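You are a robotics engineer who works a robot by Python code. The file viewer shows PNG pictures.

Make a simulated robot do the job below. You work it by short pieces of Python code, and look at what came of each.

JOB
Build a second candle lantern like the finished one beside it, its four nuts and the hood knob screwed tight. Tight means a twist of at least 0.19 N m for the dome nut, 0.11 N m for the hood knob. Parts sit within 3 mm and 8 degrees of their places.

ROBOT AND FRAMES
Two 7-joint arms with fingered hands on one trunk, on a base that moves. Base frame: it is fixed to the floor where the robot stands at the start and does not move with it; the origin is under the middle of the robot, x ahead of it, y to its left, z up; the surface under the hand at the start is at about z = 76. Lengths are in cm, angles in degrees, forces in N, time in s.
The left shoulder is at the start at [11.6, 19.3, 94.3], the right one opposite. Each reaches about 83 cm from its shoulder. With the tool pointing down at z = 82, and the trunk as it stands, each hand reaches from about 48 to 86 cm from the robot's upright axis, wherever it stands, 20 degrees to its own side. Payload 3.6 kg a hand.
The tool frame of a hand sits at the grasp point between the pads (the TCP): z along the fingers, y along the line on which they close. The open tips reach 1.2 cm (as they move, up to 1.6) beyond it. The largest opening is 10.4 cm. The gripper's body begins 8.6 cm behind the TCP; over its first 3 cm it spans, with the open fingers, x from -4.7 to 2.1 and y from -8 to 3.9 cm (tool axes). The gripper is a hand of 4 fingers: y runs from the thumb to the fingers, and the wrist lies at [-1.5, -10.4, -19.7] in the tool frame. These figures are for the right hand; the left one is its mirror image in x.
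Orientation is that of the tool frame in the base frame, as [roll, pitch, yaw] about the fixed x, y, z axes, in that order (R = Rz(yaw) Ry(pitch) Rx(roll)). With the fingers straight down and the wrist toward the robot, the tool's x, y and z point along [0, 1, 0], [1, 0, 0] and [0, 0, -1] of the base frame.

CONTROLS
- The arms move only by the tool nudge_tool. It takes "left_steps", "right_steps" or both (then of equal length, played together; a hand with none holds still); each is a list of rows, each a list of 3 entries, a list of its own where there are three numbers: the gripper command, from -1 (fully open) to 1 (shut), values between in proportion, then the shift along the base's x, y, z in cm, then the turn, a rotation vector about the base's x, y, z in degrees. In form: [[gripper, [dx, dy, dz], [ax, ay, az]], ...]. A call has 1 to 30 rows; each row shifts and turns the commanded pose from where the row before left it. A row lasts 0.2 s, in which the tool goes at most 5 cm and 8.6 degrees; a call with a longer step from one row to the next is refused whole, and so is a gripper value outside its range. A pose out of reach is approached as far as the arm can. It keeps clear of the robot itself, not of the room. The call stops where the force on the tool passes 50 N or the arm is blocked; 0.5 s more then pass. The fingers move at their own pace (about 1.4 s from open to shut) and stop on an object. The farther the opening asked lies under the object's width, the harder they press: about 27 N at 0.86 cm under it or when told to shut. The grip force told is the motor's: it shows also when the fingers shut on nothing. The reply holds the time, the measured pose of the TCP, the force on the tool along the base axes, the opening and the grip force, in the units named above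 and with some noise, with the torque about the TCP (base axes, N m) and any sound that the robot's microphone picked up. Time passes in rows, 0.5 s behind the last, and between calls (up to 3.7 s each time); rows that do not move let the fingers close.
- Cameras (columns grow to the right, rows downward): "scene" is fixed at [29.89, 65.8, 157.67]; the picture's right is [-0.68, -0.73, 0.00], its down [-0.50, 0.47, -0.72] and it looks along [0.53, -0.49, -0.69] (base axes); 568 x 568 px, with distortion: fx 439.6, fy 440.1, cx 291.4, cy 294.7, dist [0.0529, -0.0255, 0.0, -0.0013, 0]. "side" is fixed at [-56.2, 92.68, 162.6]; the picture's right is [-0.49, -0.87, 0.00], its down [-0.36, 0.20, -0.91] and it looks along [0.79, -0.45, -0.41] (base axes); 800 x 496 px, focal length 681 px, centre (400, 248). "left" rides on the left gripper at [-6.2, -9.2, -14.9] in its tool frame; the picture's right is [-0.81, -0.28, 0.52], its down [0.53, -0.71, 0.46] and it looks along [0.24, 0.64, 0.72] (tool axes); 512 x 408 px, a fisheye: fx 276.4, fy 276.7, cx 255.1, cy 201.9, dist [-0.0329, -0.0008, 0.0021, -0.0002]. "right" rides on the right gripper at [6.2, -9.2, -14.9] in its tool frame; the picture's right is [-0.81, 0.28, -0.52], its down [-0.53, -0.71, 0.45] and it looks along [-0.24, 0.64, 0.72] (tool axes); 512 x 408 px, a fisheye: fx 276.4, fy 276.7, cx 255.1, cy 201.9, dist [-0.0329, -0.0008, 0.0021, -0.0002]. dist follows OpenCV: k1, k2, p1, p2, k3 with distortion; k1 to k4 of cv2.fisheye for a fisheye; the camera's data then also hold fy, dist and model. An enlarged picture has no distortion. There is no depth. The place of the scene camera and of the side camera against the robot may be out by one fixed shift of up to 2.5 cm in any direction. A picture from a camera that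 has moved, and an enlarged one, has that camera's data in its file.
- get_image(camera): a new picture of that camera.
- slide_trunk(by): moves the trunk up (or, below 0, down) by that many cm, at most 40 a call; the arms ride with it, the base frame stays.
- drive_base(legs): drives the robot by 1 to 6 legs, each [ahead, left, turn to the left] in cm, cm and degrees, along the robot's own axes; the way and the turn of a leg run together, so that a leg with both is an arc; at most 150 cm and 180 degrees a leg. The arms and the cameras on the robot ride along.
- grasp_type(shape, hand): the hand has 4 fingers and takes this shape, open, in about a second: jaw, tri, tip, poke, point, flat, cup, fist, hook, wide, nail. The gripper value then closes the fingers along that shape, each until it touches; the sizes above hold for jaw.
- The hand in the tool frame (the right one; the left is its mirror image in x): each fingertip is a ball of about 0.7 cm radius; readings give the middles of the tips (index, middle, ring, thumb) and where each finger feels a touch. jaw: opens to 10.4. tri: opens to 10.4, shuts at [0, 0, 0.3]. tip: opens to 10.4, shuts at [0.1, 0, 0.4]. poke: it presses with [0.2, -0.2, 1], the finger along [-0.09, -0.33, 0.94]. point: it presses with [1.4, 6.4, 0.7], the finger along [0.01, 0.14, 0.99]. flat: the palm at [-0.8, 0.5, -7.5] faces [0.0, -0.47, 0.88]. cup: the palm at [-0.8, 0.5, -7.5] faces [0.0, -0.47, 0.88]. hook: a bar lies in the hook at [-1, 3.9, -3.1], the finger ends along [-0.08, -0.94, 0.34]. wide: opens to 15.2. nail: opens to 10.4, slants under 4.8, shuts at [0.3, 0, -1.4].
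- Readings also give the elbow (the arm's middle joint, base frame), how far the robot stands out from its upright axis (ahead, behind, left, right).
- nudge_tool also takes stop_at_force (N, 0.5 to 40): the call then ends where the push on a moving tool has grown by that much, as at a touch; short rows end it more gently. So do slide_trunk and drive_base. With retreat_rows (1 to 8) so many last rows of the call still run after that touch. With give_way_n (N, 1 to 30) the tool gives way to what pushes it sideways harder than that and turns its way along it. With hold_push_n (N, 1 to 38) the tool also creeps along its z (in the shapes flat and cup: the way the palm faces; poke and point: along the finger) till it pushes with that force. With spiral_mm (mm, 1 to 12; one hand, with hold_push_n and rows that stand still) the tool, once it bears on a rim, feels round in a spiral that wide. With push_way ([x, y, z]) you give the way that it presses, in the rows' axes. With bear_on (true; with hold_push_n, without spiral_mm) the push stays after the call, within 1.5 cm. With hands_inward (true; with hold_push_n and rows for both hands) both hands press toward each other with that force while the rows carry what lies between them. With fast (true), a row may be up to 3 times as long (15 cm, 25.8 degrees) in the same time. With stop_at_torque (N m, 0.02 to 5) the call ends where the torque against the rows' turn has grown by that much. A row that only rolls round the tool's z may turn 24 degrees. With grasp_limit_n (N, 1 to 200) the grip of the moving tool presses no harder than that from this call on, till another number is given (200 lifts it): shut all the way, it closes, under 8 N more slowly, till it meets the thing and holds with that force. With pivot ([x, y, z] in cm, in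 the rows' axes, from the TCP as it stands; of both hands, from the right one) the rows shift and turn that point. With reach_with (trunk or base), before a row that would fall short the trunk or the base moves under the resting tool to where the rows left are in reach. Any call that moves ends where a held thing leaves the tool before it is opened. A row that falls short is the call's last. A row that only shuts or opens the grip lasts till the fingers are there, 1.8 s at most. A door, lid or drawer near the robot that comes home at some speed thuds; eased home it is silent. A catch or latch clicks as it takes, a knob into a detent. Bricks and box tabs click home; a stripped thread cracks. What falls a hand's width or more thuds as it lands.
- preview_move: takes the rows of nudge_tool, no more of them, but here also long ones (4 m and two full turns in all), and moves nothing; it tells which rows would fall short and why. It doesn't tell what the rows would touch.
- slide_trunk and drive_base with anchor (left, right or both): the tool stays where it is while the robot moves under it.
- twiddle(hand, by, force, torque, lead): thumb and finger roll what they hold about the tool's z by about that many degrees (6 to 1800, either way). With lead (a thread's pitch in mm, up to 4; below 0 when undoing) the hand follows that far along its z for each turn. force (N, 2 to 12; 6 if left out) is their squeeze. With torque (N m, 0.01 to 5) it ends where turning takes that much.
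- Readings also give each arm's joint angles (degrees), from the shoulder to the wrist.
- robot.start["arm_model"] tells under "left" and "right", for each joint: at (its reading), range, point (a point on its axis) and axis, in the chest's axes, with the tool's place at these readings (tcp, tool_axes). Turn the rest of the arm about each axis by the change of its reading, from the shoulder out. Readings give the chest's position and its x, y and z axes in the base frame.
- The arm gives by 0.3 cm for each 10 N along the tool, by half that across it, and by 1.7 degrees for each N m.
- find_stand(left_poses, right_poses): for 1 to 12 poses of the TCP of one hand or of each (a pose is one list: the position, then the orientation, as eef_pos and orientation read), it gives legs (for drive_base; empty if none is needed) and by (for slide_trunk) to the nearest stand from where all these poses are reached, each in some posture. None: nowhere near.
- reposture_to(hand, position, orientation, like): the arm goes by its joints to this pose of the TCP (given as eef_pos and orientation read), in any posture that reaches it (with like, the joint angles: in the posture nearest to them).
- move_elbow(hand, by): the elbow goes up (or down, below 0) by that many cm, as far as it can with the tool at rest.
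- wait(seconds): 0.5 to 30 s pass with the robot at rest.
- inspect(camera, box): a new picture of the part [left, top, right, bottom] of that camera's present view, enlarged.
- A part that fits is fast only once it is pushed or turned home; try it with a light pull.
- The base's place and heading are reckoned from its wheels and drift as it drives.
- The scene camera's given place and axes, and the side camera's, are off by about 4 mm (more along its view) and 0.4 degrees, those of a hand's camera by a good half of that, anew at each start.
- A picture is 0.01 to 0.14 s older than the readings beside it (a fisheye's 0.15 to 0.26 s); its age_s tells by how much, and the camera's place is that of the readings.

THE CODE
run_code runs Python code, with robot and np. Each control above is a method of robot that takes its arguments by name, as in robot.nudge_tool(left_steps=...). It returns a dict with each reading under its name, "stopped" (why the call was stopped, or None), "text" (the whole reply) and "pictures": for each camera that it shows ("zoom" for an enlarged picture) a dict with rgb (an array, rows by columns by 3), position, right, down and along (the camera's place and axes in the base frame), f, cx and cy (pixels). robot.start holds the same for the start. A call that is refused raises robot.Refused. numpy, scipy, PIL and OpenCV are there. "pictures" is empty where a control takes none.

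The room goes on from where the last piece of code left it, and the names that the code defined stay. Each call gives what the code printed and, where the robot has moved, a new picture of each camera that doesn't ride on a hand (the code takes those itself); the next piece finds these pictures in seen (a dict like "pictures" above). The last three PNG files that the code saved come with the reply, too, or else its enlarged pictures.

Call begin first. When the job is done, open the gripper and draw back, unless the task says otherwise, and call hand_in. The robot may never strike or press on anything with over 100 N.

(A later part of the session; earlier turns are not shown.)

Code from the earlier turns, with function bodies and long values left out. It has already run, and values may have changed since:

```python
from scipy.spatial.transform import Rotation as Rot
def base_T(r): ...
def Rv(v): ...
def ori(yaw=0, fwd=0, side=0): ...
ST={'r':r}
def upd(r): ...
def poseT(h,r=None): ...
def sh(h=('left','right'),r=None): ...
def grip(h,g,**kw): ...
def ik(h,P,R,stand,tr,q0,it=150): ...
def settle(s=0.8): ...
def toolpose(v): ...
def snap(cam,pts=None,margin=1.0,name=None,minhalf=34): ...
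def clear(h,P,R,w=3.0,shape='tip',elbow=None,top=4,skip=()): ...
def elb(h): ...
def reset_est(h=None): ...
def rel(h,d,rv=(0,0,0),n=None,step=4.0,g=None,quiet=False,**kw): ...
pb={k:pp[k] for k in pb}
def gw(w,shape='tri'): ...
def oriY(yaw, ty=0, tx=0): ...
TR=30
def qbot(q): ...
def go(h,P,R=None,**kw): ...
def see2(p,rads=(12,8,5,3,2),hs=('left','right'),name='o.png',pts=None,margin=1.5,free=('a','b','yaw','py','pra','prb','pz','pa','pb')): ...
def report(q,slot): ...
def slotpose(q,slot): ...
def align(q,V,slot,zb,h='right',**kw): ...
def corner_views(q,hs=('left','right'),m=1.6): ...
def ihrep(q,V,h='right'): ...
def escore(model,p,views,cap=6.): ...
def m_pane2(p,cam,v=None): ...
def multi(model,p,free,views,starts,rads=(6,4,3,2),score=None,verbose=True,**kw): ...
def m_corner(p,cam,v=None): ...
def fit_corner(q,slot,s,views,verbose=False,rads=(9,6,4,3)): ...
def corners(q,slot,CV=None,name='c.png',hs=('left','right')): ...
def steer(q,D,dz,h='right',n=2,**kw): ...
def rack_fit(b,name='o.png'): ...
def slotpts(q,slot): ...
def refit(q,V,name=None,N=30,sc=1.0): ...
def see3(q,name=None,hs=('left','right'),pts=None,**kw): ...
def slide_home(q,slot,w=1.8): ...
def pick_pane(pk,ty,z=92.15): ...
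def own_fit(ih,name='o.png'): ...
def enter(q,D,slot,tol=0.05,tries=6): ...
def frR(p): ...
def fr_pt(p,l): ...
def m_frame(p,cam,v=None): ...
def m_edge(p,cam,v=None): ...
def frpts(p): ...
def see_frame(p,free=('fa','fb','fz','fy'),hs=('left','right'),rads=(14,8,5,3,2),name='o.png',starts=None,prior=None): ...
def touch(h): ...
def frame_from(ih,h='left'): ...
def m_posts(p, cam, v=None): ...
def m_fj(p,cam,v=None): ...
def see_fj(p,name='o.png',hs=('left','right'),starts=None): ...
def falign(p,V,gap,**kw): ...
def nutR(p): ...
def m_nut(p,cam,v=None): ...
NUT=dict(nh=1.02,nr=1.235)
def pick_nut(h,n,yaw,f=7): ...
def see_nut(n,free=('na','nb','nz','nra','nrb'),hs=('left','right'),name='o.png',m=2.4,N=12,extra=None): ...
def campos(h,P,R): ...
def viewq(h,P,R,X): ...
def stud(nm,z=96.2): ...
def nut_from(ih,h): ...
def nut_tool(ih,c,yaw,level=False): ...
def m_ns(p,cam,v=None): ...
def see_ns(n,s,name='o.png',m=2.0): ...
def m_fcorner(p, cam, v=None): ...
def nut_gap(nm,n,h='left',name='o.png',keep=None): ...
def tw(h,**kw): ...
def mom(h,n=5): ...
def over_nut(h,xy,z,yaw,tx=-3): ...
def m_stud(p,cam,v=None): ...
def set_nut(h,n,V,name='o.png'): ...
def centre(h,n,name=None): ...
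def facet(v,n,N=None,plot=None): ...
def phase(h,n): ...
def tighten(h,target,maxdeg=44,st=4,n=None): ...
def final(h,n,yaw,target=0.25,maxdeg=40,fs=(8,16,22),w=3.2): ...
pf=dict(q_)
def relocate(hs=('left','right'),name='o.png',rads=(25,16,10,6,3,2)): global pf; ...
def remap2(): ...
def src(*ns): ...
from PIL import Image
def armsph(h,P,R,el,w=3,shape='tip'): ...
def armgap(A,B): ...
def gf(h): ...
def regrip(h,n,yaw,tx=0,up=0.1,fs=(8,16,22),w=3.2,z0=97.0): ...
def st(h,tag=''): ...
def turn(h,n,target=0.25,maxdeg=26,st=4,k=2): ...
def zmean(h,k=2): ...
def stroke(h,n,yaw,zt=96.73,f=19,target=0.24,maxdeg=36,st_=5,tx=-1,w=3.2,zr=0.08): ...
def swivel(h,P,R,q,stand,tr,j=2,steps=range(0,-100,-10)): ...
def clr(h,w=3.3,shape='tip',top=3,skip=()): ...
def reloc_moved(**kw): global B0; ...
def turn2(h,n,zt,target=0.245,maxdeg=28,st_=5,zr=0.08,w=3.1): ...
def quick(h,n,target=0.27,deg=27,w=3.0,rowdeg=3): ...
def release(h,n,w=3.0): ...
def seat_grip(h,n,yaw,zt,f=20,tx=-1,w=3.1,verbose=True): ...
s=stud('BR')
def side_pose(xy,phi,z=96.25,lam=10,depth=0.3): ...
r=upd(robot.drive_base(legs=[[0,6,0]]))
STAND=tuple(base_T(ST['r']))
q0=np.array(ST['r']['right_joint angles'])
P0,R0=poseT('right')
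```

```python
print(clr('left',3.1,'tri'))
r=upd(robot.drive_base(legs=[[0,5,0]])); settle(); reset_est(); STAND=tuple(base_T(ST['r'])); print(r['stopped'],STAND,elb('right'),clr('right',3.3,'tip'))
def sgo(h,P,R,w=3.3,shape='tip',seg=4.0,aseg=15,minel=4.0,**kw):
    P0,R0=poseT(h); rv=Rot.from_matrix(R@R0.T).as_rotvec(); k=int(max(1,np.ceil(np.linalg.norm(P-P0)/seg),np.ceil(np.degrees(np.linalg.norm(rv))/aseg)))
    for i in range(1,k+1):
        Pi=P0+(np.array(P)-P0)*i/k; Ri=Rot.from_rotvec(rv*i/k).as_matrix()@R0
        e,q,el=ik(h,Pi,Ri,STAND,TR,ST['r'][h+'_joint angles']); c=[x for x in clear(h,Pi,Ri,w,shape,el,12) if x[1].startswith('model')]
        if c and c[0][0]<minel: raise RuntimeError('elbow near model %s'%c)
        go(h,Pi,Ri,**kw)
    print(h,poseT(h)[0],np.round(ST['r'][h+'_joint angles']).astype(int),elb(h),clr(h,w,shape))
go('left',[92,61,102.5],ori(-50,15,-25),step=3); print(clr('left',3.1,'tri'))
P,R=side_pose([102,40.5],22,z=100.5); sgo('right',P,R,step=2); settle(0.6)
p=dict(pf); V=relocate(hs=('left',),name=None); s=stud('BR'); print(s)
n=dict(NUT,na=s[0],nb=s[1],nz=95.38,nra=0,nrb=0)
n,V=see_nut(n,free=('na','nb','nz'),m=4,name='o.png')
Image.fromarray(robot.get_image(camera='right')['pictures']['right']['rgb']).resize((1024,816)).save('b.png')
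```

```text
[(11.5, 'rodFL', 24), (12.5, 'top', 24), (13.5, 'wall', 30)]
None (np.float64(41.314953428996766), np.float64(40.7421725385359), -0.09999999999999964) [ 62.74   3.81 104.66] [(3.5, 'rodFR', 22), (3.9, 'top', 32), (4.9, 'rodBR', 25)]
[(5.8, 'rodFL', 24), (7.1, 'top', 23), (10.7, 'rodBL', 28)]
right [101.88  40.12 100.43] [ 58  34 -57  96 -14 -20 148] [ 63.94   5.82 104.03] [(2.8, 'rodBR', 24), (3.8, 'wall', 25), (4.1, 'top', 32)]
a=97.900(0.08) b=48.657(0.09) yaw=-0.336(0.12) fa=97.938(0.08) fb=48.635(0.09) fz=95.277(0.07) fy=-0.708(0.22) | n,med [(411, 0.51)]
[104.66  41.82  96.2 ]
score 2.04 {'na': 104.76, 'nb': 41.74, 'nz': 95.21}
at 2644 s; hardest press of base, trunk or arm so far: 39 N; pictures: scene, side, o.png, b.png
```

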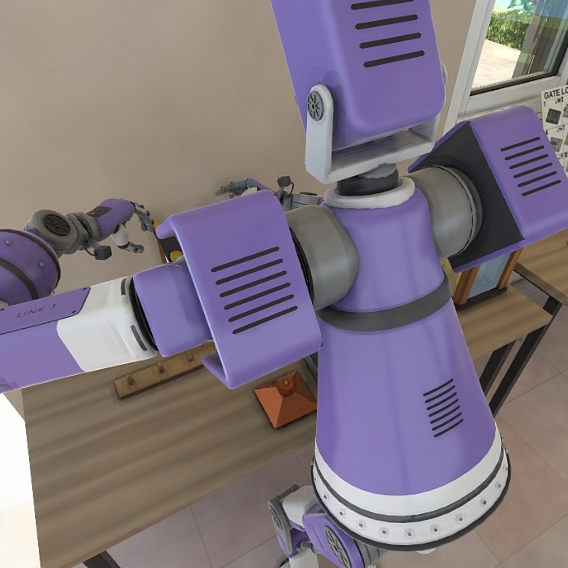

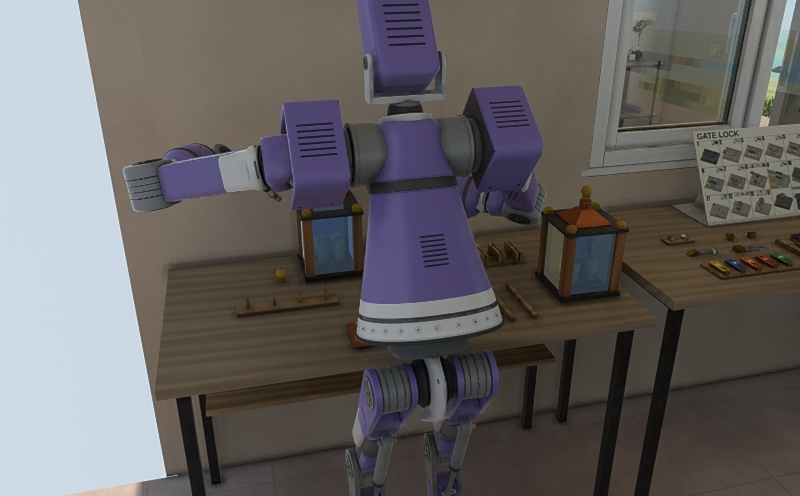

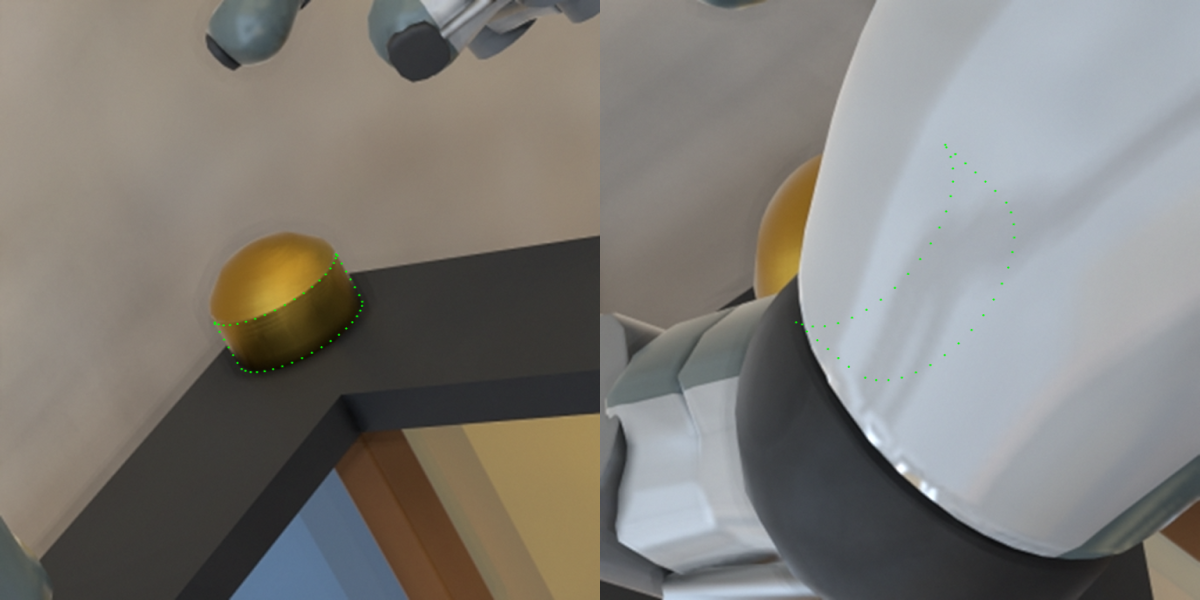

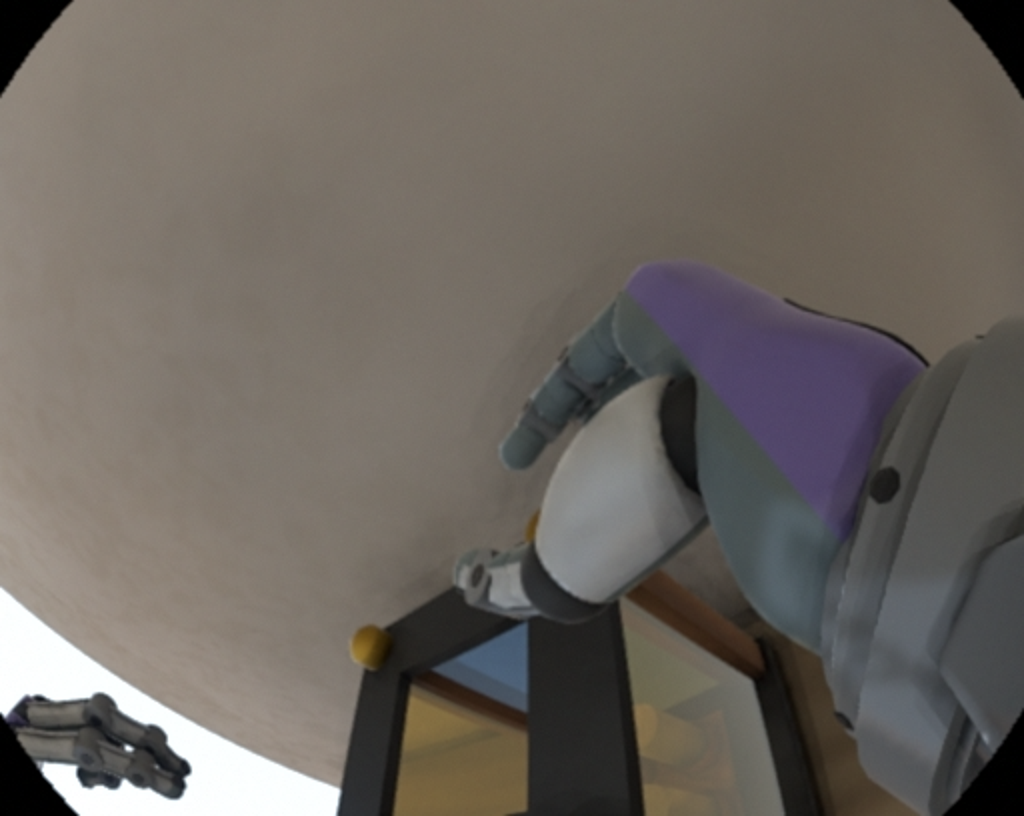

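```python
n=dict(n,na=104.70,nb=41.76,nz=95.35); phi=16
P,R=side_pose([n['na'],n['nb']],phi,z=96.75); Pb=P-R[:,2]*2.2
print(clear('right',Pb,R,3.6,'tip',None,3),clear('right',P,R,3.6,'tip',None,3,skip=('rodBR',)))
sgo('right',Pb+[0,0,2],R,step=1.5,stop_at_force=3); sgo('right',Pb,R,step=0.8,stop_at_force=3); settle(0.6); print(zmean('right'))
n,V=see_nut(n,free=('na','nb','nz'),m=3.2,name='o.png')
Pt,Rt=toolpose(V[1]); print('nut centre (0.8 up) in tool',Rt.T@(np.array([n['na'],n['nb'],n['nz']+0.8])-Pt))
```

```text
[(0.9, 'rodBR', 24), (1.0, 'top', 23), (1.3, 'wall', 25)] [(0.6, 'top', 23), (0.8, 'wall', 25), (6.8, 'rodFR', 21)]
right [104.06  39.3   99.04] [ 62  34 -61  85 -10  -6 147] [ 65.85   6.02 104.98] [(1.4, 'wall', 25), (1.7, 'rodBR', 23), (2.9, 'top', 23)]
right [104.    39.43  97.12] [ 60  32 -58  81 -12  -3 146] [ 65.19   6.81 104.25] [(0.8, 'rodBR', 24), (1.0, 'top', 23), (1.5, 'wall', 25)]
(array([103.99,  39.37,  97.07]), array([ 0.57, -0.01,  0.25]), array([-0.01, -0.  , -0.01]))
score 1.83 {'na': 104.63, 'nb': 41.88, 'nz': 95.37}
nut centre (0.8 up) in tool [-0.37 -0.08  2.69]
at 2648 s; hardest press of base, trunk or arm so far: 39 N; pictures: scene, side, o.png
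```

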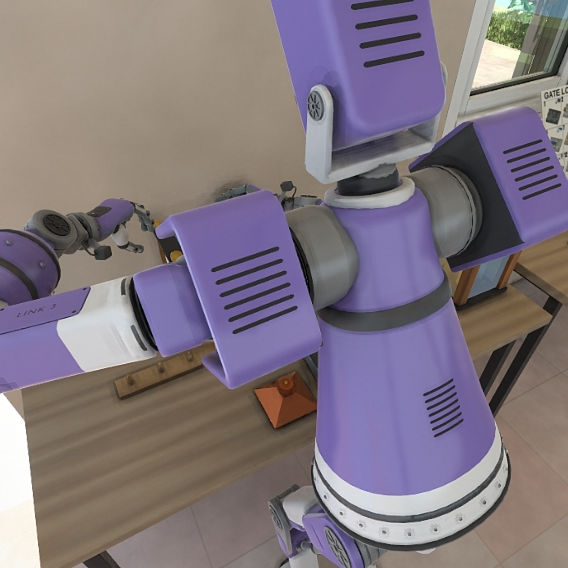

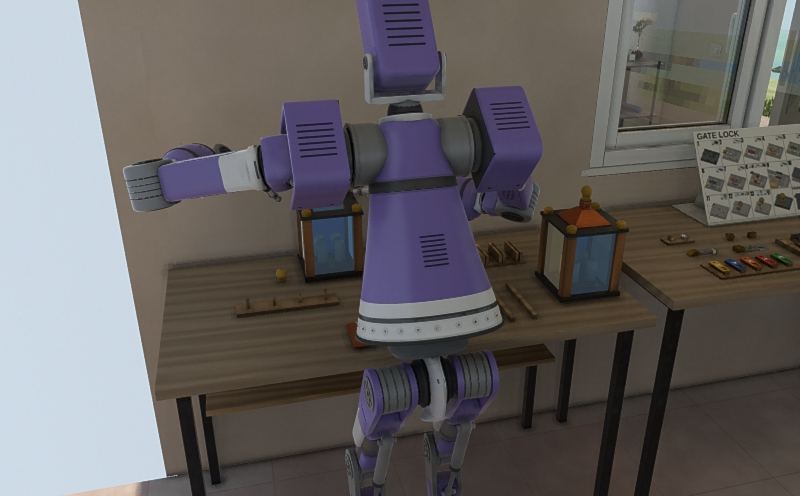

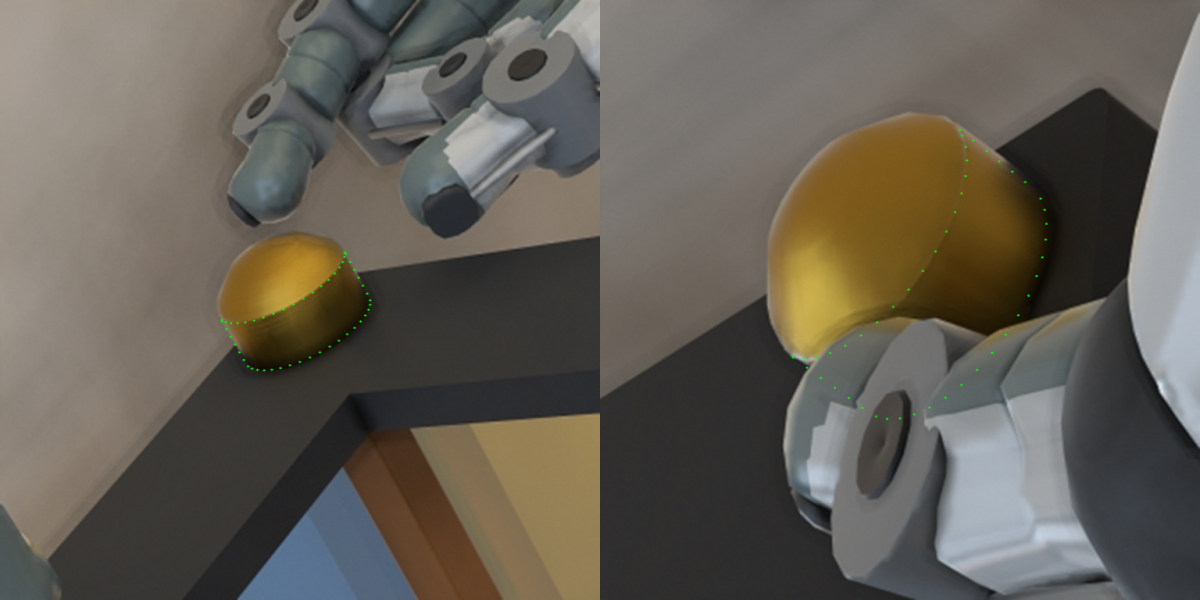

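```python
h='right'; d=Rt@np.array([0,-0.08,2.44]); r=rel(h,d,n=6,stop_at_force=3); print(zmean(h))
r=rel(h,[0,0,-0.9],n=12,stop_at_force=1.5); print(zmean(h),touch(h))
def nut_in_tool(h,n,name='o.png'):
    n,V=see_nut(n,free=('na','nb','nz'),m=3.0,name=name,N=6); Pt,Rt=toolpose(V[1 if h=='right' else 0]); l=Rt.T@(np.array([n['na'],n['nb'],n['nz']+0.8])-Pt); print('nut in tool',l); return n,l,Rt
n,l,Rt=nut_in_tool(h,n)
```

```text
right t=2650 stop None T [104.58  41.68  96.59] rv [ 79.6 -11.  -13. ] F [-0.4 -0.  -0.5] M [-0.01 -0.01  0.  ] w 3.69 f 0.1 j [ 60  28 -58  78 -12  -4 144]
(array([104.57,  41.69,  96.61]), array([ 0.01, -0.25,  0.  ]), array([ 0.02, -0.01, -0.01]))
right t=2654 stop stopped in row 12 (right hand): the force on the tool changed by as much as was asked; the commanded pose now lies on the row's line, as far along as the tool got T [104.59  41.6   95.91] rv [ 79.6 -11.  -13.1] F [-0.6 -0.7  1.5] M [-0.02  0.06  0.  ] w 3.72 f 0.1 j [ 60  27 -58  77 -12  -2 144]
(array([104.6 ,  41.61,  95.91]), array([-1.02, -1.45,  2.4 ]), array([0.02, 0.05, 0.06])) [None, None, None, [-0.4, -2.66, 1.1]]
score 1.82 {'na': 104.66, 'nb': 41.87, 'nz': 95.33}
nut in tool [0.35 0.04 0.23]
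at 2655 s; hardest press of base, trunk or arm so far: 39 N; pictures: scene, side, o.png
```

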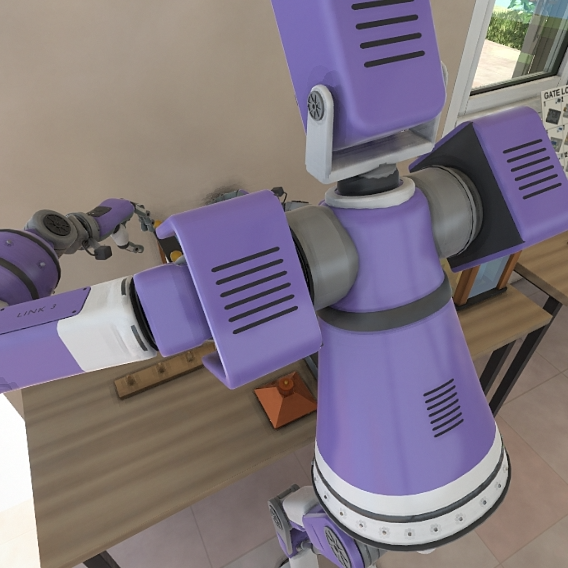

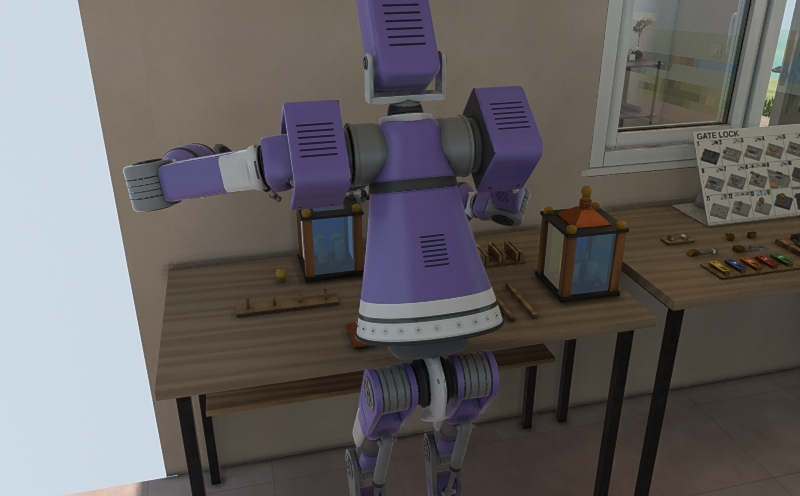

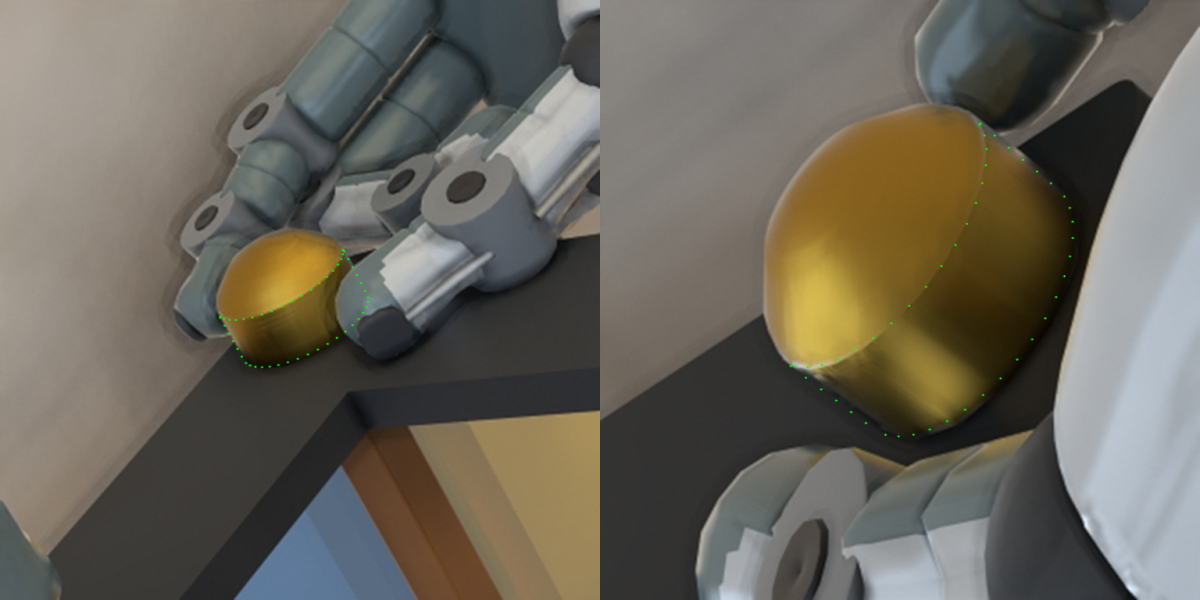

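```python
rel(h,[0.03,0.06,0.25],n=2,quiet=True); print(zmean(h)); ph0=phase('left',n),phase('right',n); print(ph0)
ok=True
for ff in (7,13,19,24):
    grip(h,1,grasp_limit_n=ff); F,T=st(h,str(ff))
    if not T or not T[0] or not T[3] or np.linalg.norm(F)>4.5: ok=False; grip(h,gw(3.3)); print('bad'); break
n,l,Rt=nut_in_tool(h,n)
```

```text
(array([104.7 ,  41.72,  96.07]), array([-0.51, -0.44,  1.15]), array([0.  , 0.  , 0.02]))
('6.8(0.010,43)', '2.2(0.007,60)')
7 g 7.1 w 0.49 [ 2.4  3.  -0.2] [ 0.04 -0.02 -0.22] [[0.13, 1.11, 0.05], None, None, [-0.03, -1.1, 0.2]] [104.69  42.04  96.08] [[0.12, 1.2, 0.49], [-0.8, -0.25, -4.83], [0.02, -1.41, 0.36]]
13 g 12.8 w 0.28 [1.7 6.6 0.6] [ 0.19 -0.24 -0.34] None [104.71  42.08  95.94] [[0.09, 0.77, 0.39], [-0.93, 0.06, -5.45], [0.09, -1.08, 0.39]]
bad
score 1.08 {'na': 104.61, 'nb': 41.49, 'nz': 95.35}
nut in tool [ 0.14  0.26 -0.54]
at 2664 s; hardest press of base, trunk or arm so far: 39 N; pictures: scene, side, o.png
```

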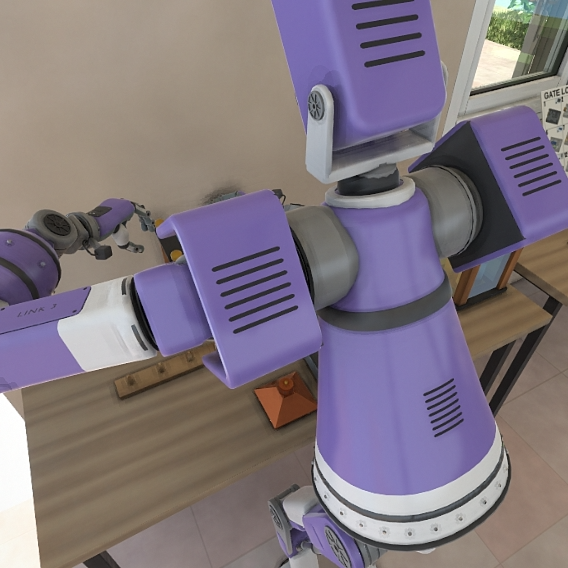

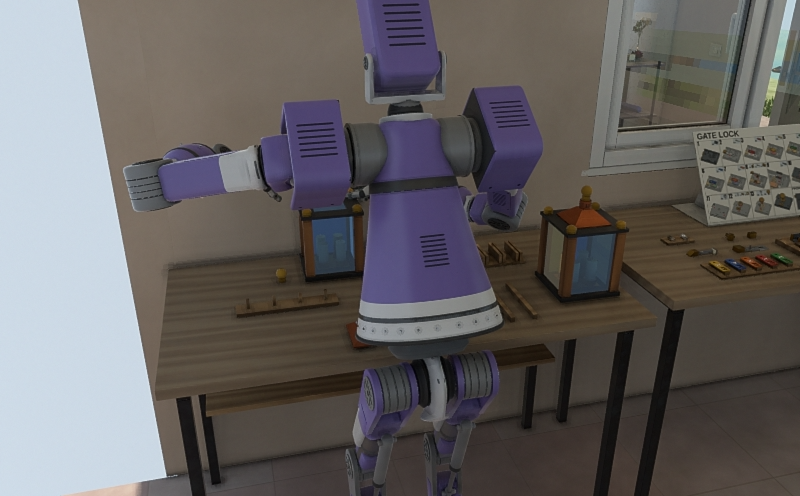

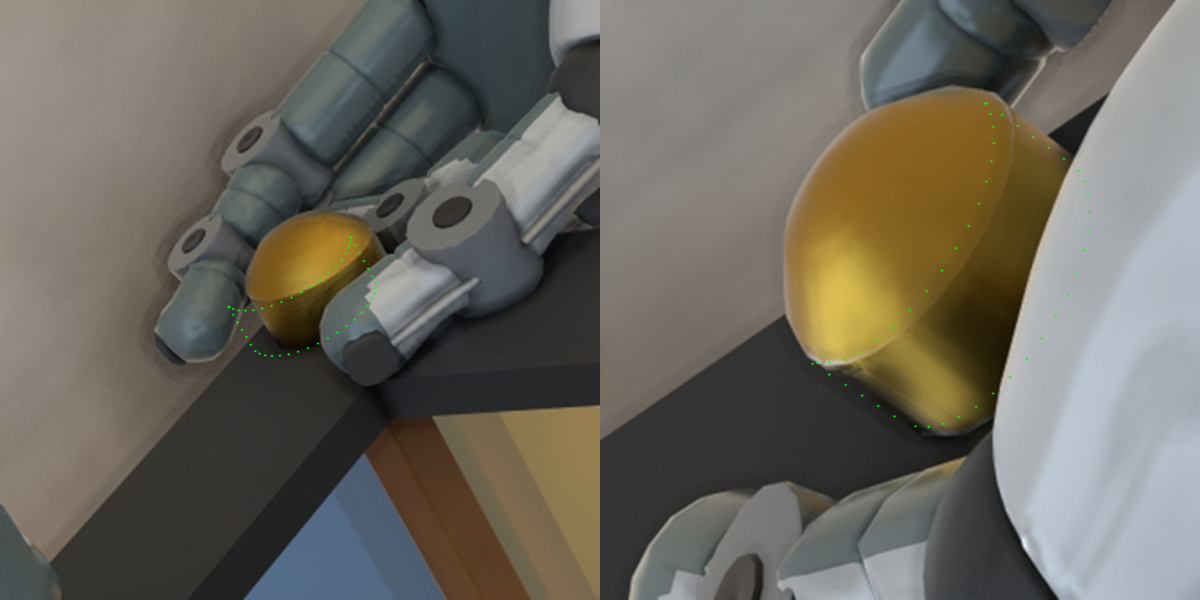

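```python
print(zmean(h),touch(h))
r=rel(h,[0,0,0.3],n=2,stop_at_force=3,quiet=True); r=rel(h,-Rt[:,2]*1.5,n=5,stop_at_force=3); r=rel(h,[-0.3,0,2.5],n=4,stop_at_force=3); settle(0.6); reset_est(h); print(zmean(h))
V=reloc_moved(hs=('left',),name='o.png'); s=stud('BR'); print(s,pb['a'],pb['b'],pb['yaw'])
```

```text
(array([104.55,  42.03,  95.96]), array([ 0.95, -3.47,  0.75]), array([0.07, 0.06, 0.13])) None
right t=2667 stop None T [104.21  40.36  96.6 ] rv [ 79.4 -10.8 -13.2] F [ 1.   0.6 -0.3] M [-0.01 -0.02  0.  ] w 3.39 f 0.1 j [ 60  30 -58  80 -11  -3 144]
right t=2668 stop None T [103.93  40.32  98.99] rv [ 79.4 -10.9 -13.3] F [-0.  -0.2  0.3] M [-0.02  0.01  0.02] w 3.39 f 0.1 j [ 63  33 -61  85  -8  -7 144]
(array([103.92,  40.35,  98.99]), array([0.08, 0.28, 0.  ]), array([0.03, 0.  , 0.03]))
a=97.818(0.08) b=48.334(0.08) yaw=-2.524(0.13) fa=97.702(0.08) fb=48.433(0.08) fz=95.309(0.07) fy=-2.223(0.21) | n,med [(431, 0.62)]
moved [-0.08 -0.32  0.  ] -2.1879668925903677
[104.31  41.24  96.2 ] 97.8182920101196 48.33429697654927 -2.523670445170159
at 2670 s; hardest press of base, trunk or arm so far: 39 N; pictures: scene, side, o.png
```

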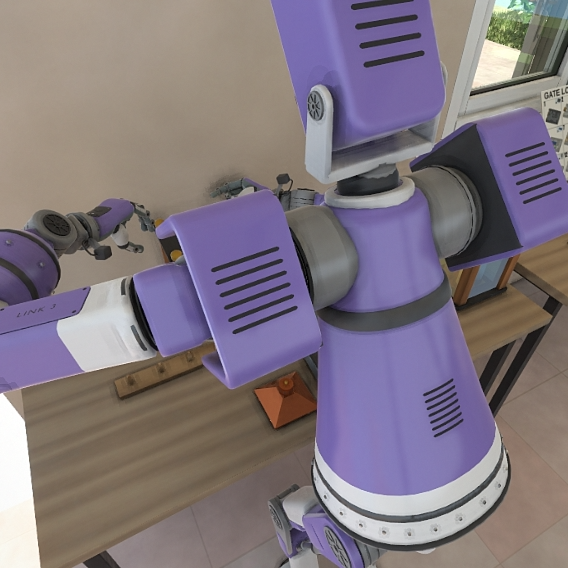

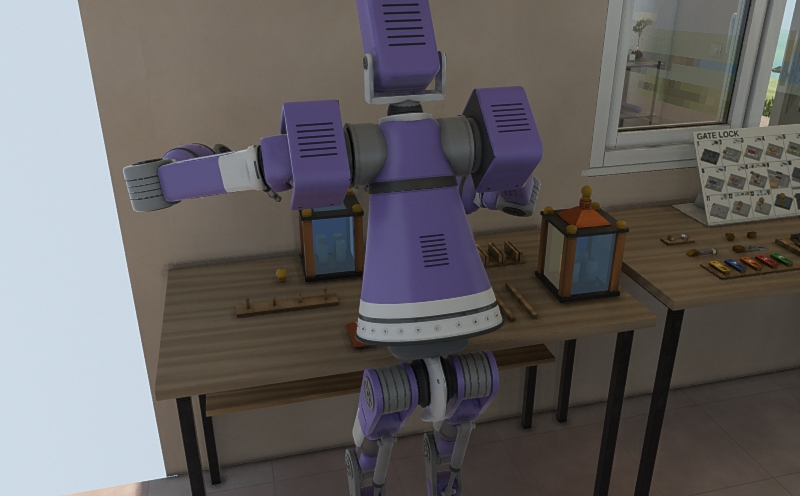

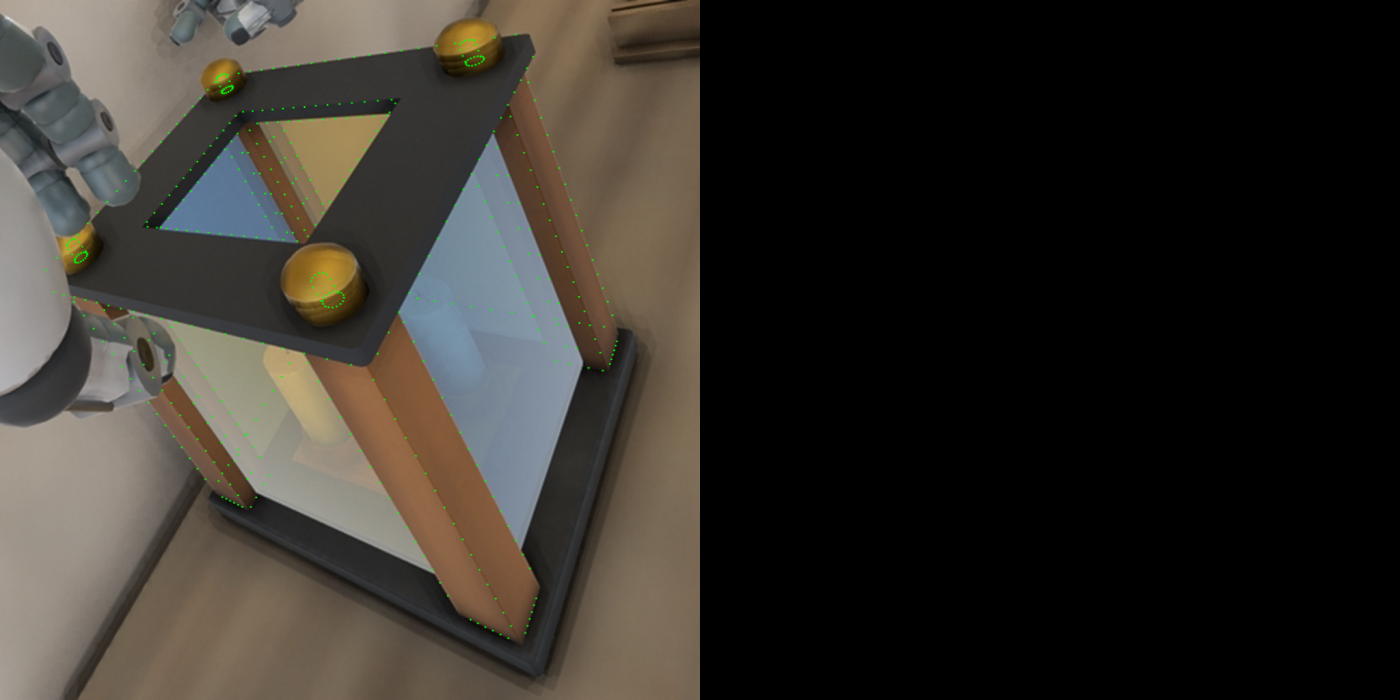

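```python
def side_pose(xy,phi,z=96.25,lam=10,depth=0.3,roll=0):
    R=oriY(-phi,90-lam,0)@Rv([0,0,roll]); return np.array([xy[0],xy[1],z])-R@np.array([0.0,0,depth]),R
R=side_pose(s,16,roll=4)[1]; print('y axis',R[:,1])
roll=4 if R[2,1]<0 else -4
grip(h,gw(3.3),grasp_limit_n=5)
n=dict(n,na=s[0],nb=s[1],nz=95.35)
P,R=side_pose([n['na'],n['nb']],16,z=96.6,depth=0.45,roll=roll); Pb=P-R[:,2]*2.0
sgo(h,Pb+[0,0,1.5],R,step=1.0,stop_at_force=3); sgo(h,Pb,R,step=0.8,stop_at_force=3); settle(0.6)
n,l,Rt=nut_in_tool(h,n,name=None)
r=rel(h,Rt@np.array([0,l[1],l[2]-0.47]),n=6,stop_at_force=3,quiet=True); p=zmean(h)[0]; r=rel(h,[0,0,96.15-p[2]],n=4,stop_at_force=1.5,quiet=True); print(zmean(h),touch(h))
n,l,Rt=nut_in_tool(h,n)
```

```text
y axis [ 0.96 -0.29 -0.07]
right [103.63  38.86  98.65] [ 64  36 -63  86  -4  -8 146] [ 65.88   5.06 105.57] [(1.3, 'rodBR', 24), (1.8, 'wall', 25), (2.7, 'top', 23)]
right [103.66  38.89  97.05] [ 62  34 -61  83  -5  -6 145] [ 65.22   6.08 104.84] [(0.8, 'rodBR', 24), (1.1, 'top', 23), (1.8, 'wall', 25)]
score 1.91 {'na': 104.27, 'nb': 41.24, 'nz': 95.37}
nut in tool [-0.42  0.01  2.47]
(array([104.23,  40.83,  96.26]), array([0.17, 0.15, 0.45]), array([ 0.  , -0.03,  0.01])) None
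score 2.00 {'na': 104.24, 'nb': 41.17, 'nz': 95.4}
nut in tool [ 0.09 -0.07  0.26]
at 2678 s; hardest press of base, trunk or arm so far: 39 N; pictures: scene, side, o.png
```

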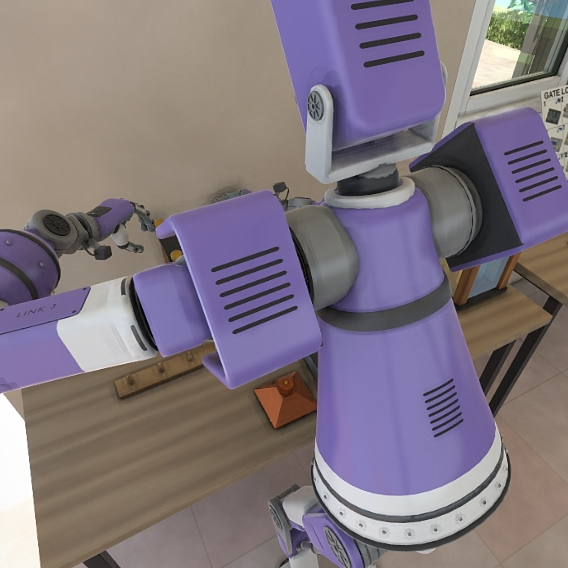

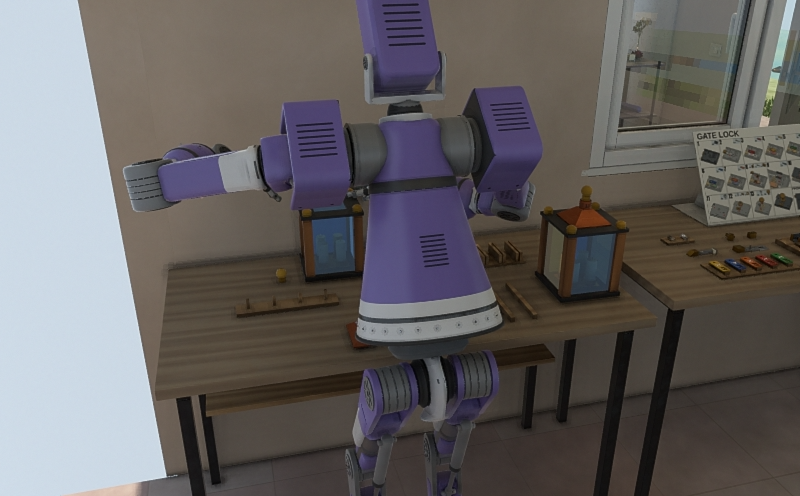

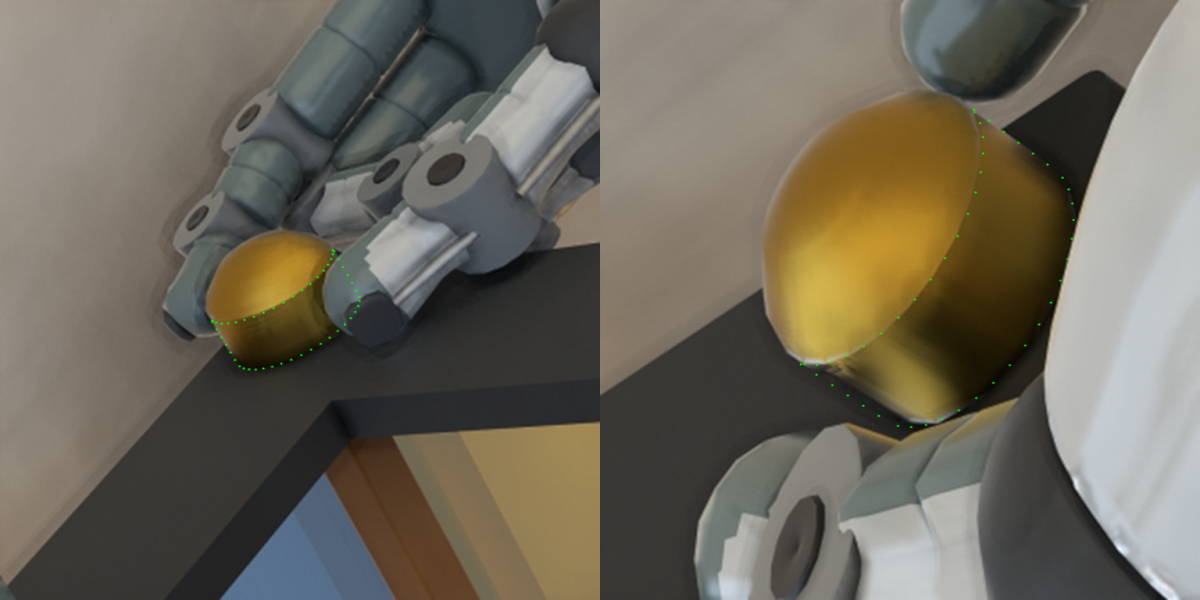

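```python
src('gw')
rel(h,[-0.05,-0.03,-0.1],n=1,quiet=True); print(zmean(h))
for w in (2.3,1.95):
    grip(h,gw(w),grasp_limit_n=30); F,T=st(h,str(w))
    if np.linalg.norm(F)>4: print('force'); break
v=snap('left',[stud('BR',96.0)],2.6,name='a.png'); v=snap('right',[stud('BR',96.0)],2.6,name='b.png')
```

```text
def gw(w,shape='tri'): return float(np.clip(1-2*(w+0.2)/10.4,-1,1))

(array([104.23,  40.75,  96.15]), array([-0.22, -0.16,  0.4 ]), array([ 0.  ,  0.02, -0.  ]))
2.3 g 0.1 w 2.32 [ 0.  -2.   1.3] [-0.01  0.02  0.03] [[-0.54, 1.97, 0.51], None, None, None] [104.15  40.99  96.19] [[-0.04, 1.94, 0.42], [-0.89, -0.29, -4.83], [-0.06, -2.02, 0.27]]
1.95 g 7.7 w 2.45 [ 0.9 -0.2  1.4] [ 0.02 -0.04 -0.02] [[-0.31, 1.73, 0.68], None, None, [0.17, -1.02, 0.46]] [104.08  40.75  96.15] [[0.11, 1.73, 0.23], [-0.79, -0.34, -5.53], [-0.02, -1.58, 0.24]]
at 2683 s; hardest press of base, trunk or arm so far: 39 N; pictures: scene, side, a.png, b.png
```

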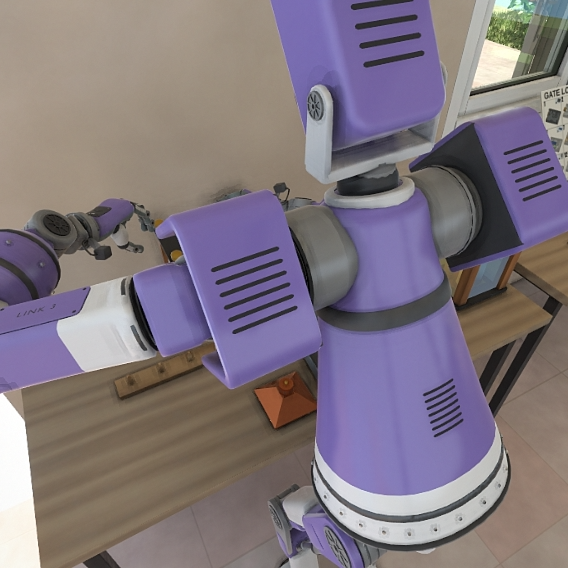

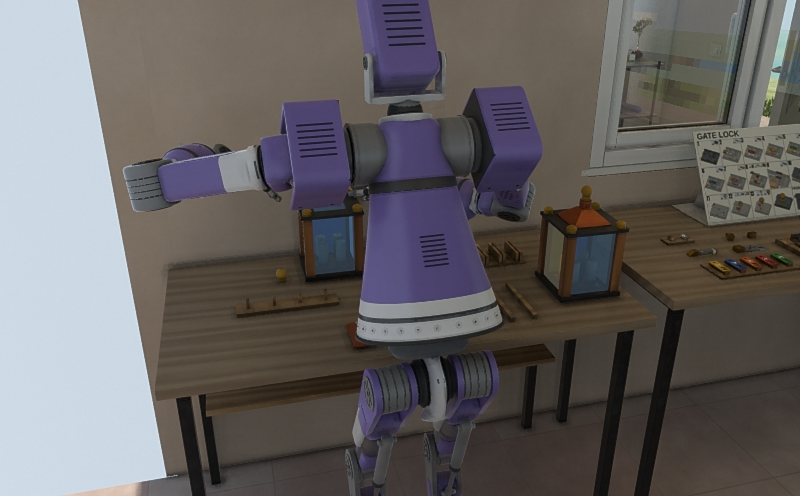

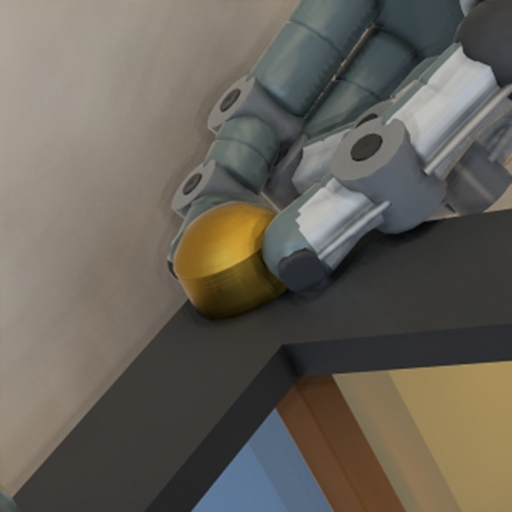

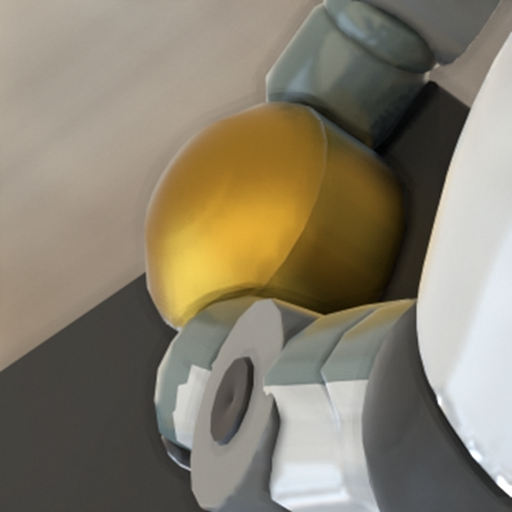

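```python
grip(h,gw(3.0)); P0,R0=poseT(h); rel(h,[0,0,0.13],R0[:,2]*(-roll/2),n=2,quiet=True); print(zmean(h),poseT(h)[1][:,1])
n,l,Rt=nut_in_tool(h,n,name=None)
for w in (2.3,1.95,1.6):
    grip(h,gw(w),grasp_limit_n=30); F,T=st(h,str(w))
    if np.linalg.norm(F)>4: print('force'); break
v=snap('left',[stud('BR',96.0)],2.6,name='a.png'); v=snap('right',[stud('BR',96.0)],2.6,name='b.png')
```

```text
(array([104.11,  40.71,  96.26]), array([-0.31, -0.18,  0.15]), array([ 0.  ,  0.  , -0.01])) [ 0.96 -0.29 -0.03]
score 1.77 {'na': 104.42, 'nb': 41.35, 'nz': 95.35}
nut in tool [0.01 0.11 0.67]
2.3 g 0.6 w 2.01 [ 0.1 -0.3  0.4] [-0.   -0.   -0.01] [[0.02, 1.48, 0.41], None, None, [0.24, -1.06, 0.28]] [104.12  40.99  96.21] [[-0.01, 2.0, 0.39], [-0.8, -0.41, -5.06], [-0.01, -1.62, 0.34]]
1.95 g 0.0 w 1.97 [-0.  -0.1 -0.2] [0.01 0.01 0.  ] [[-0.12, 1.59, 0.47], None, None, None] [104.25  40.81  96.23] [[0.03, 1.77, 0.38], [-0.94, -0.37, -4.71], [-0.06, -1.94, 0.35]]
1.6 g 0.0 w 1.76 [ 1.3 -1.3 -0.2] [ 0.03 -0.04  0.02] [[-0.01, 1.34, 0.48], None, None, None] [104.19  40.57  96.23] [[-0.05, 1.62, 0.4], [-0.9, -0.47, -4.68], [0.02, -1.73, 0.29]]
at 2693 s; hardest press of base, trunk or arm so far: 39 N; pictures: scene, side, a.png, b.png
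```

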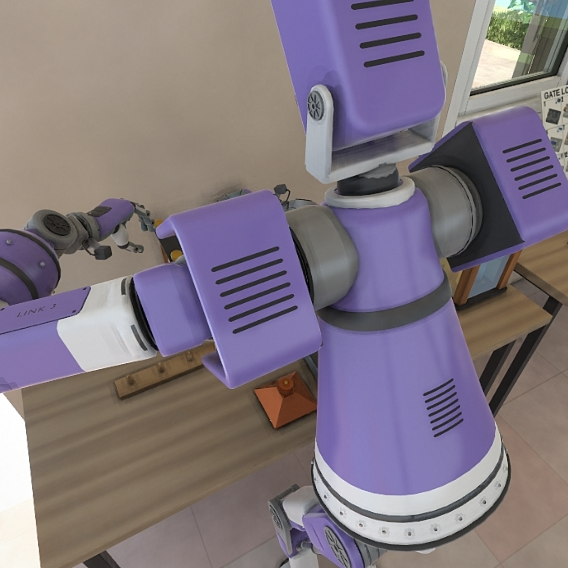

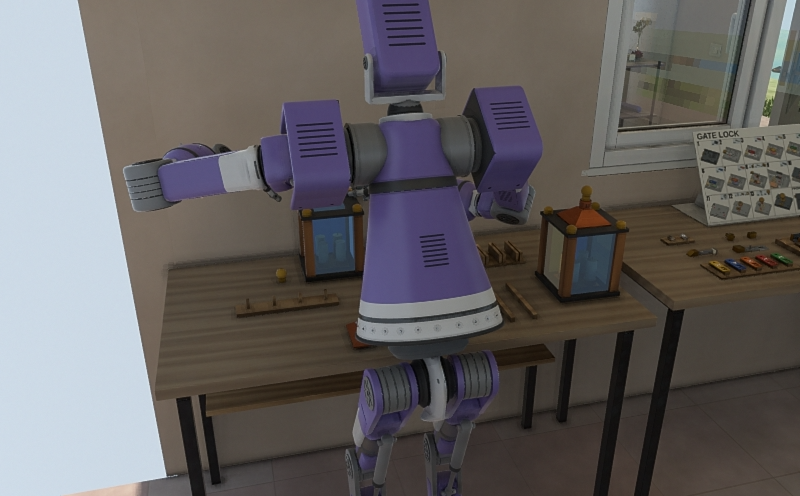

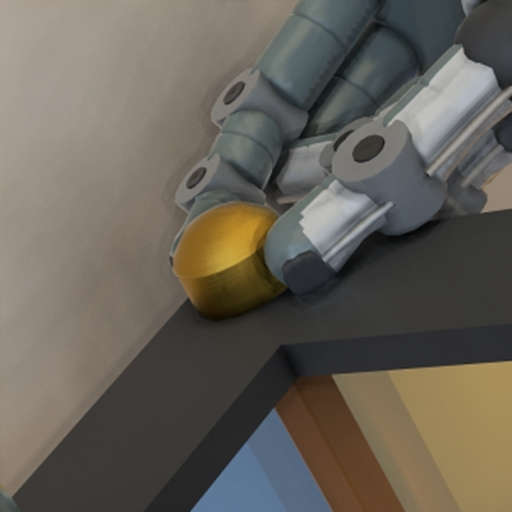

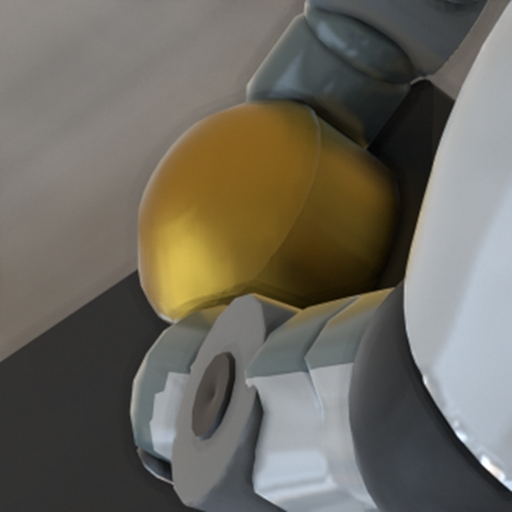

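```python
Rt=poseT(h)[1]; rel(h,Rt@np.array([0,0.12,0.08]),n=1,quiet=True); st(h,'shift')
for w in (1.28,0.96):
    grip(h,gw(w),grasp_limit_n=24); F,T=st(h,str(w))
    if np.linalg.norm(F)>4: print('force'); break
v=snap('left',[stud('BR',96.0)],2.6,name='a.png'); v=snap('right',[stud('BR',96.0)],2.6,name='b.png')
```

```text
shift g 10.3 w 1.92 [ 0.1 -1.2 -0.7] [ 0.01 -0.02  0.01] [[0.01, 1.29, 0.44], None, None, [0.06, -1.13, 0.57]] [104.21  40.76  96.15] [[0.06, 1.41, 0.43], [-0.95, -0.4, -4.88], [-0.02, -1.55, 0.16]]
1.28 g 5.1 w 1.69 [-1.  -1.6 -0.4] [0.   0.   0.02] [[0.04, 1.24, 0.43], None, None, [0.08, -1.05, 0.61]] [104.21  40.73  96.15] [[0.12, 1.52, 0.38], [-0.91, -0.24, -5.62], [0.07, -1.61, 0.3]]
0.96 g 14.8 w 1.63 [-0.4 -1.9  0.1] [-0.01 -0.01  0.  ] [[0.08, 1.32, 0.39], None, None, [0.17, -1.02, 0.53]] [104.2   40.69  96.14] [[0.06, 1.38, 0.39], [-0.8, -0.22, -5.8], [-0.04, -1.56, 0.28]]
at 2698 s; hardest press of base, trunk or arm so far: 39 N; pictures: scene, side, a.png, b.png
```

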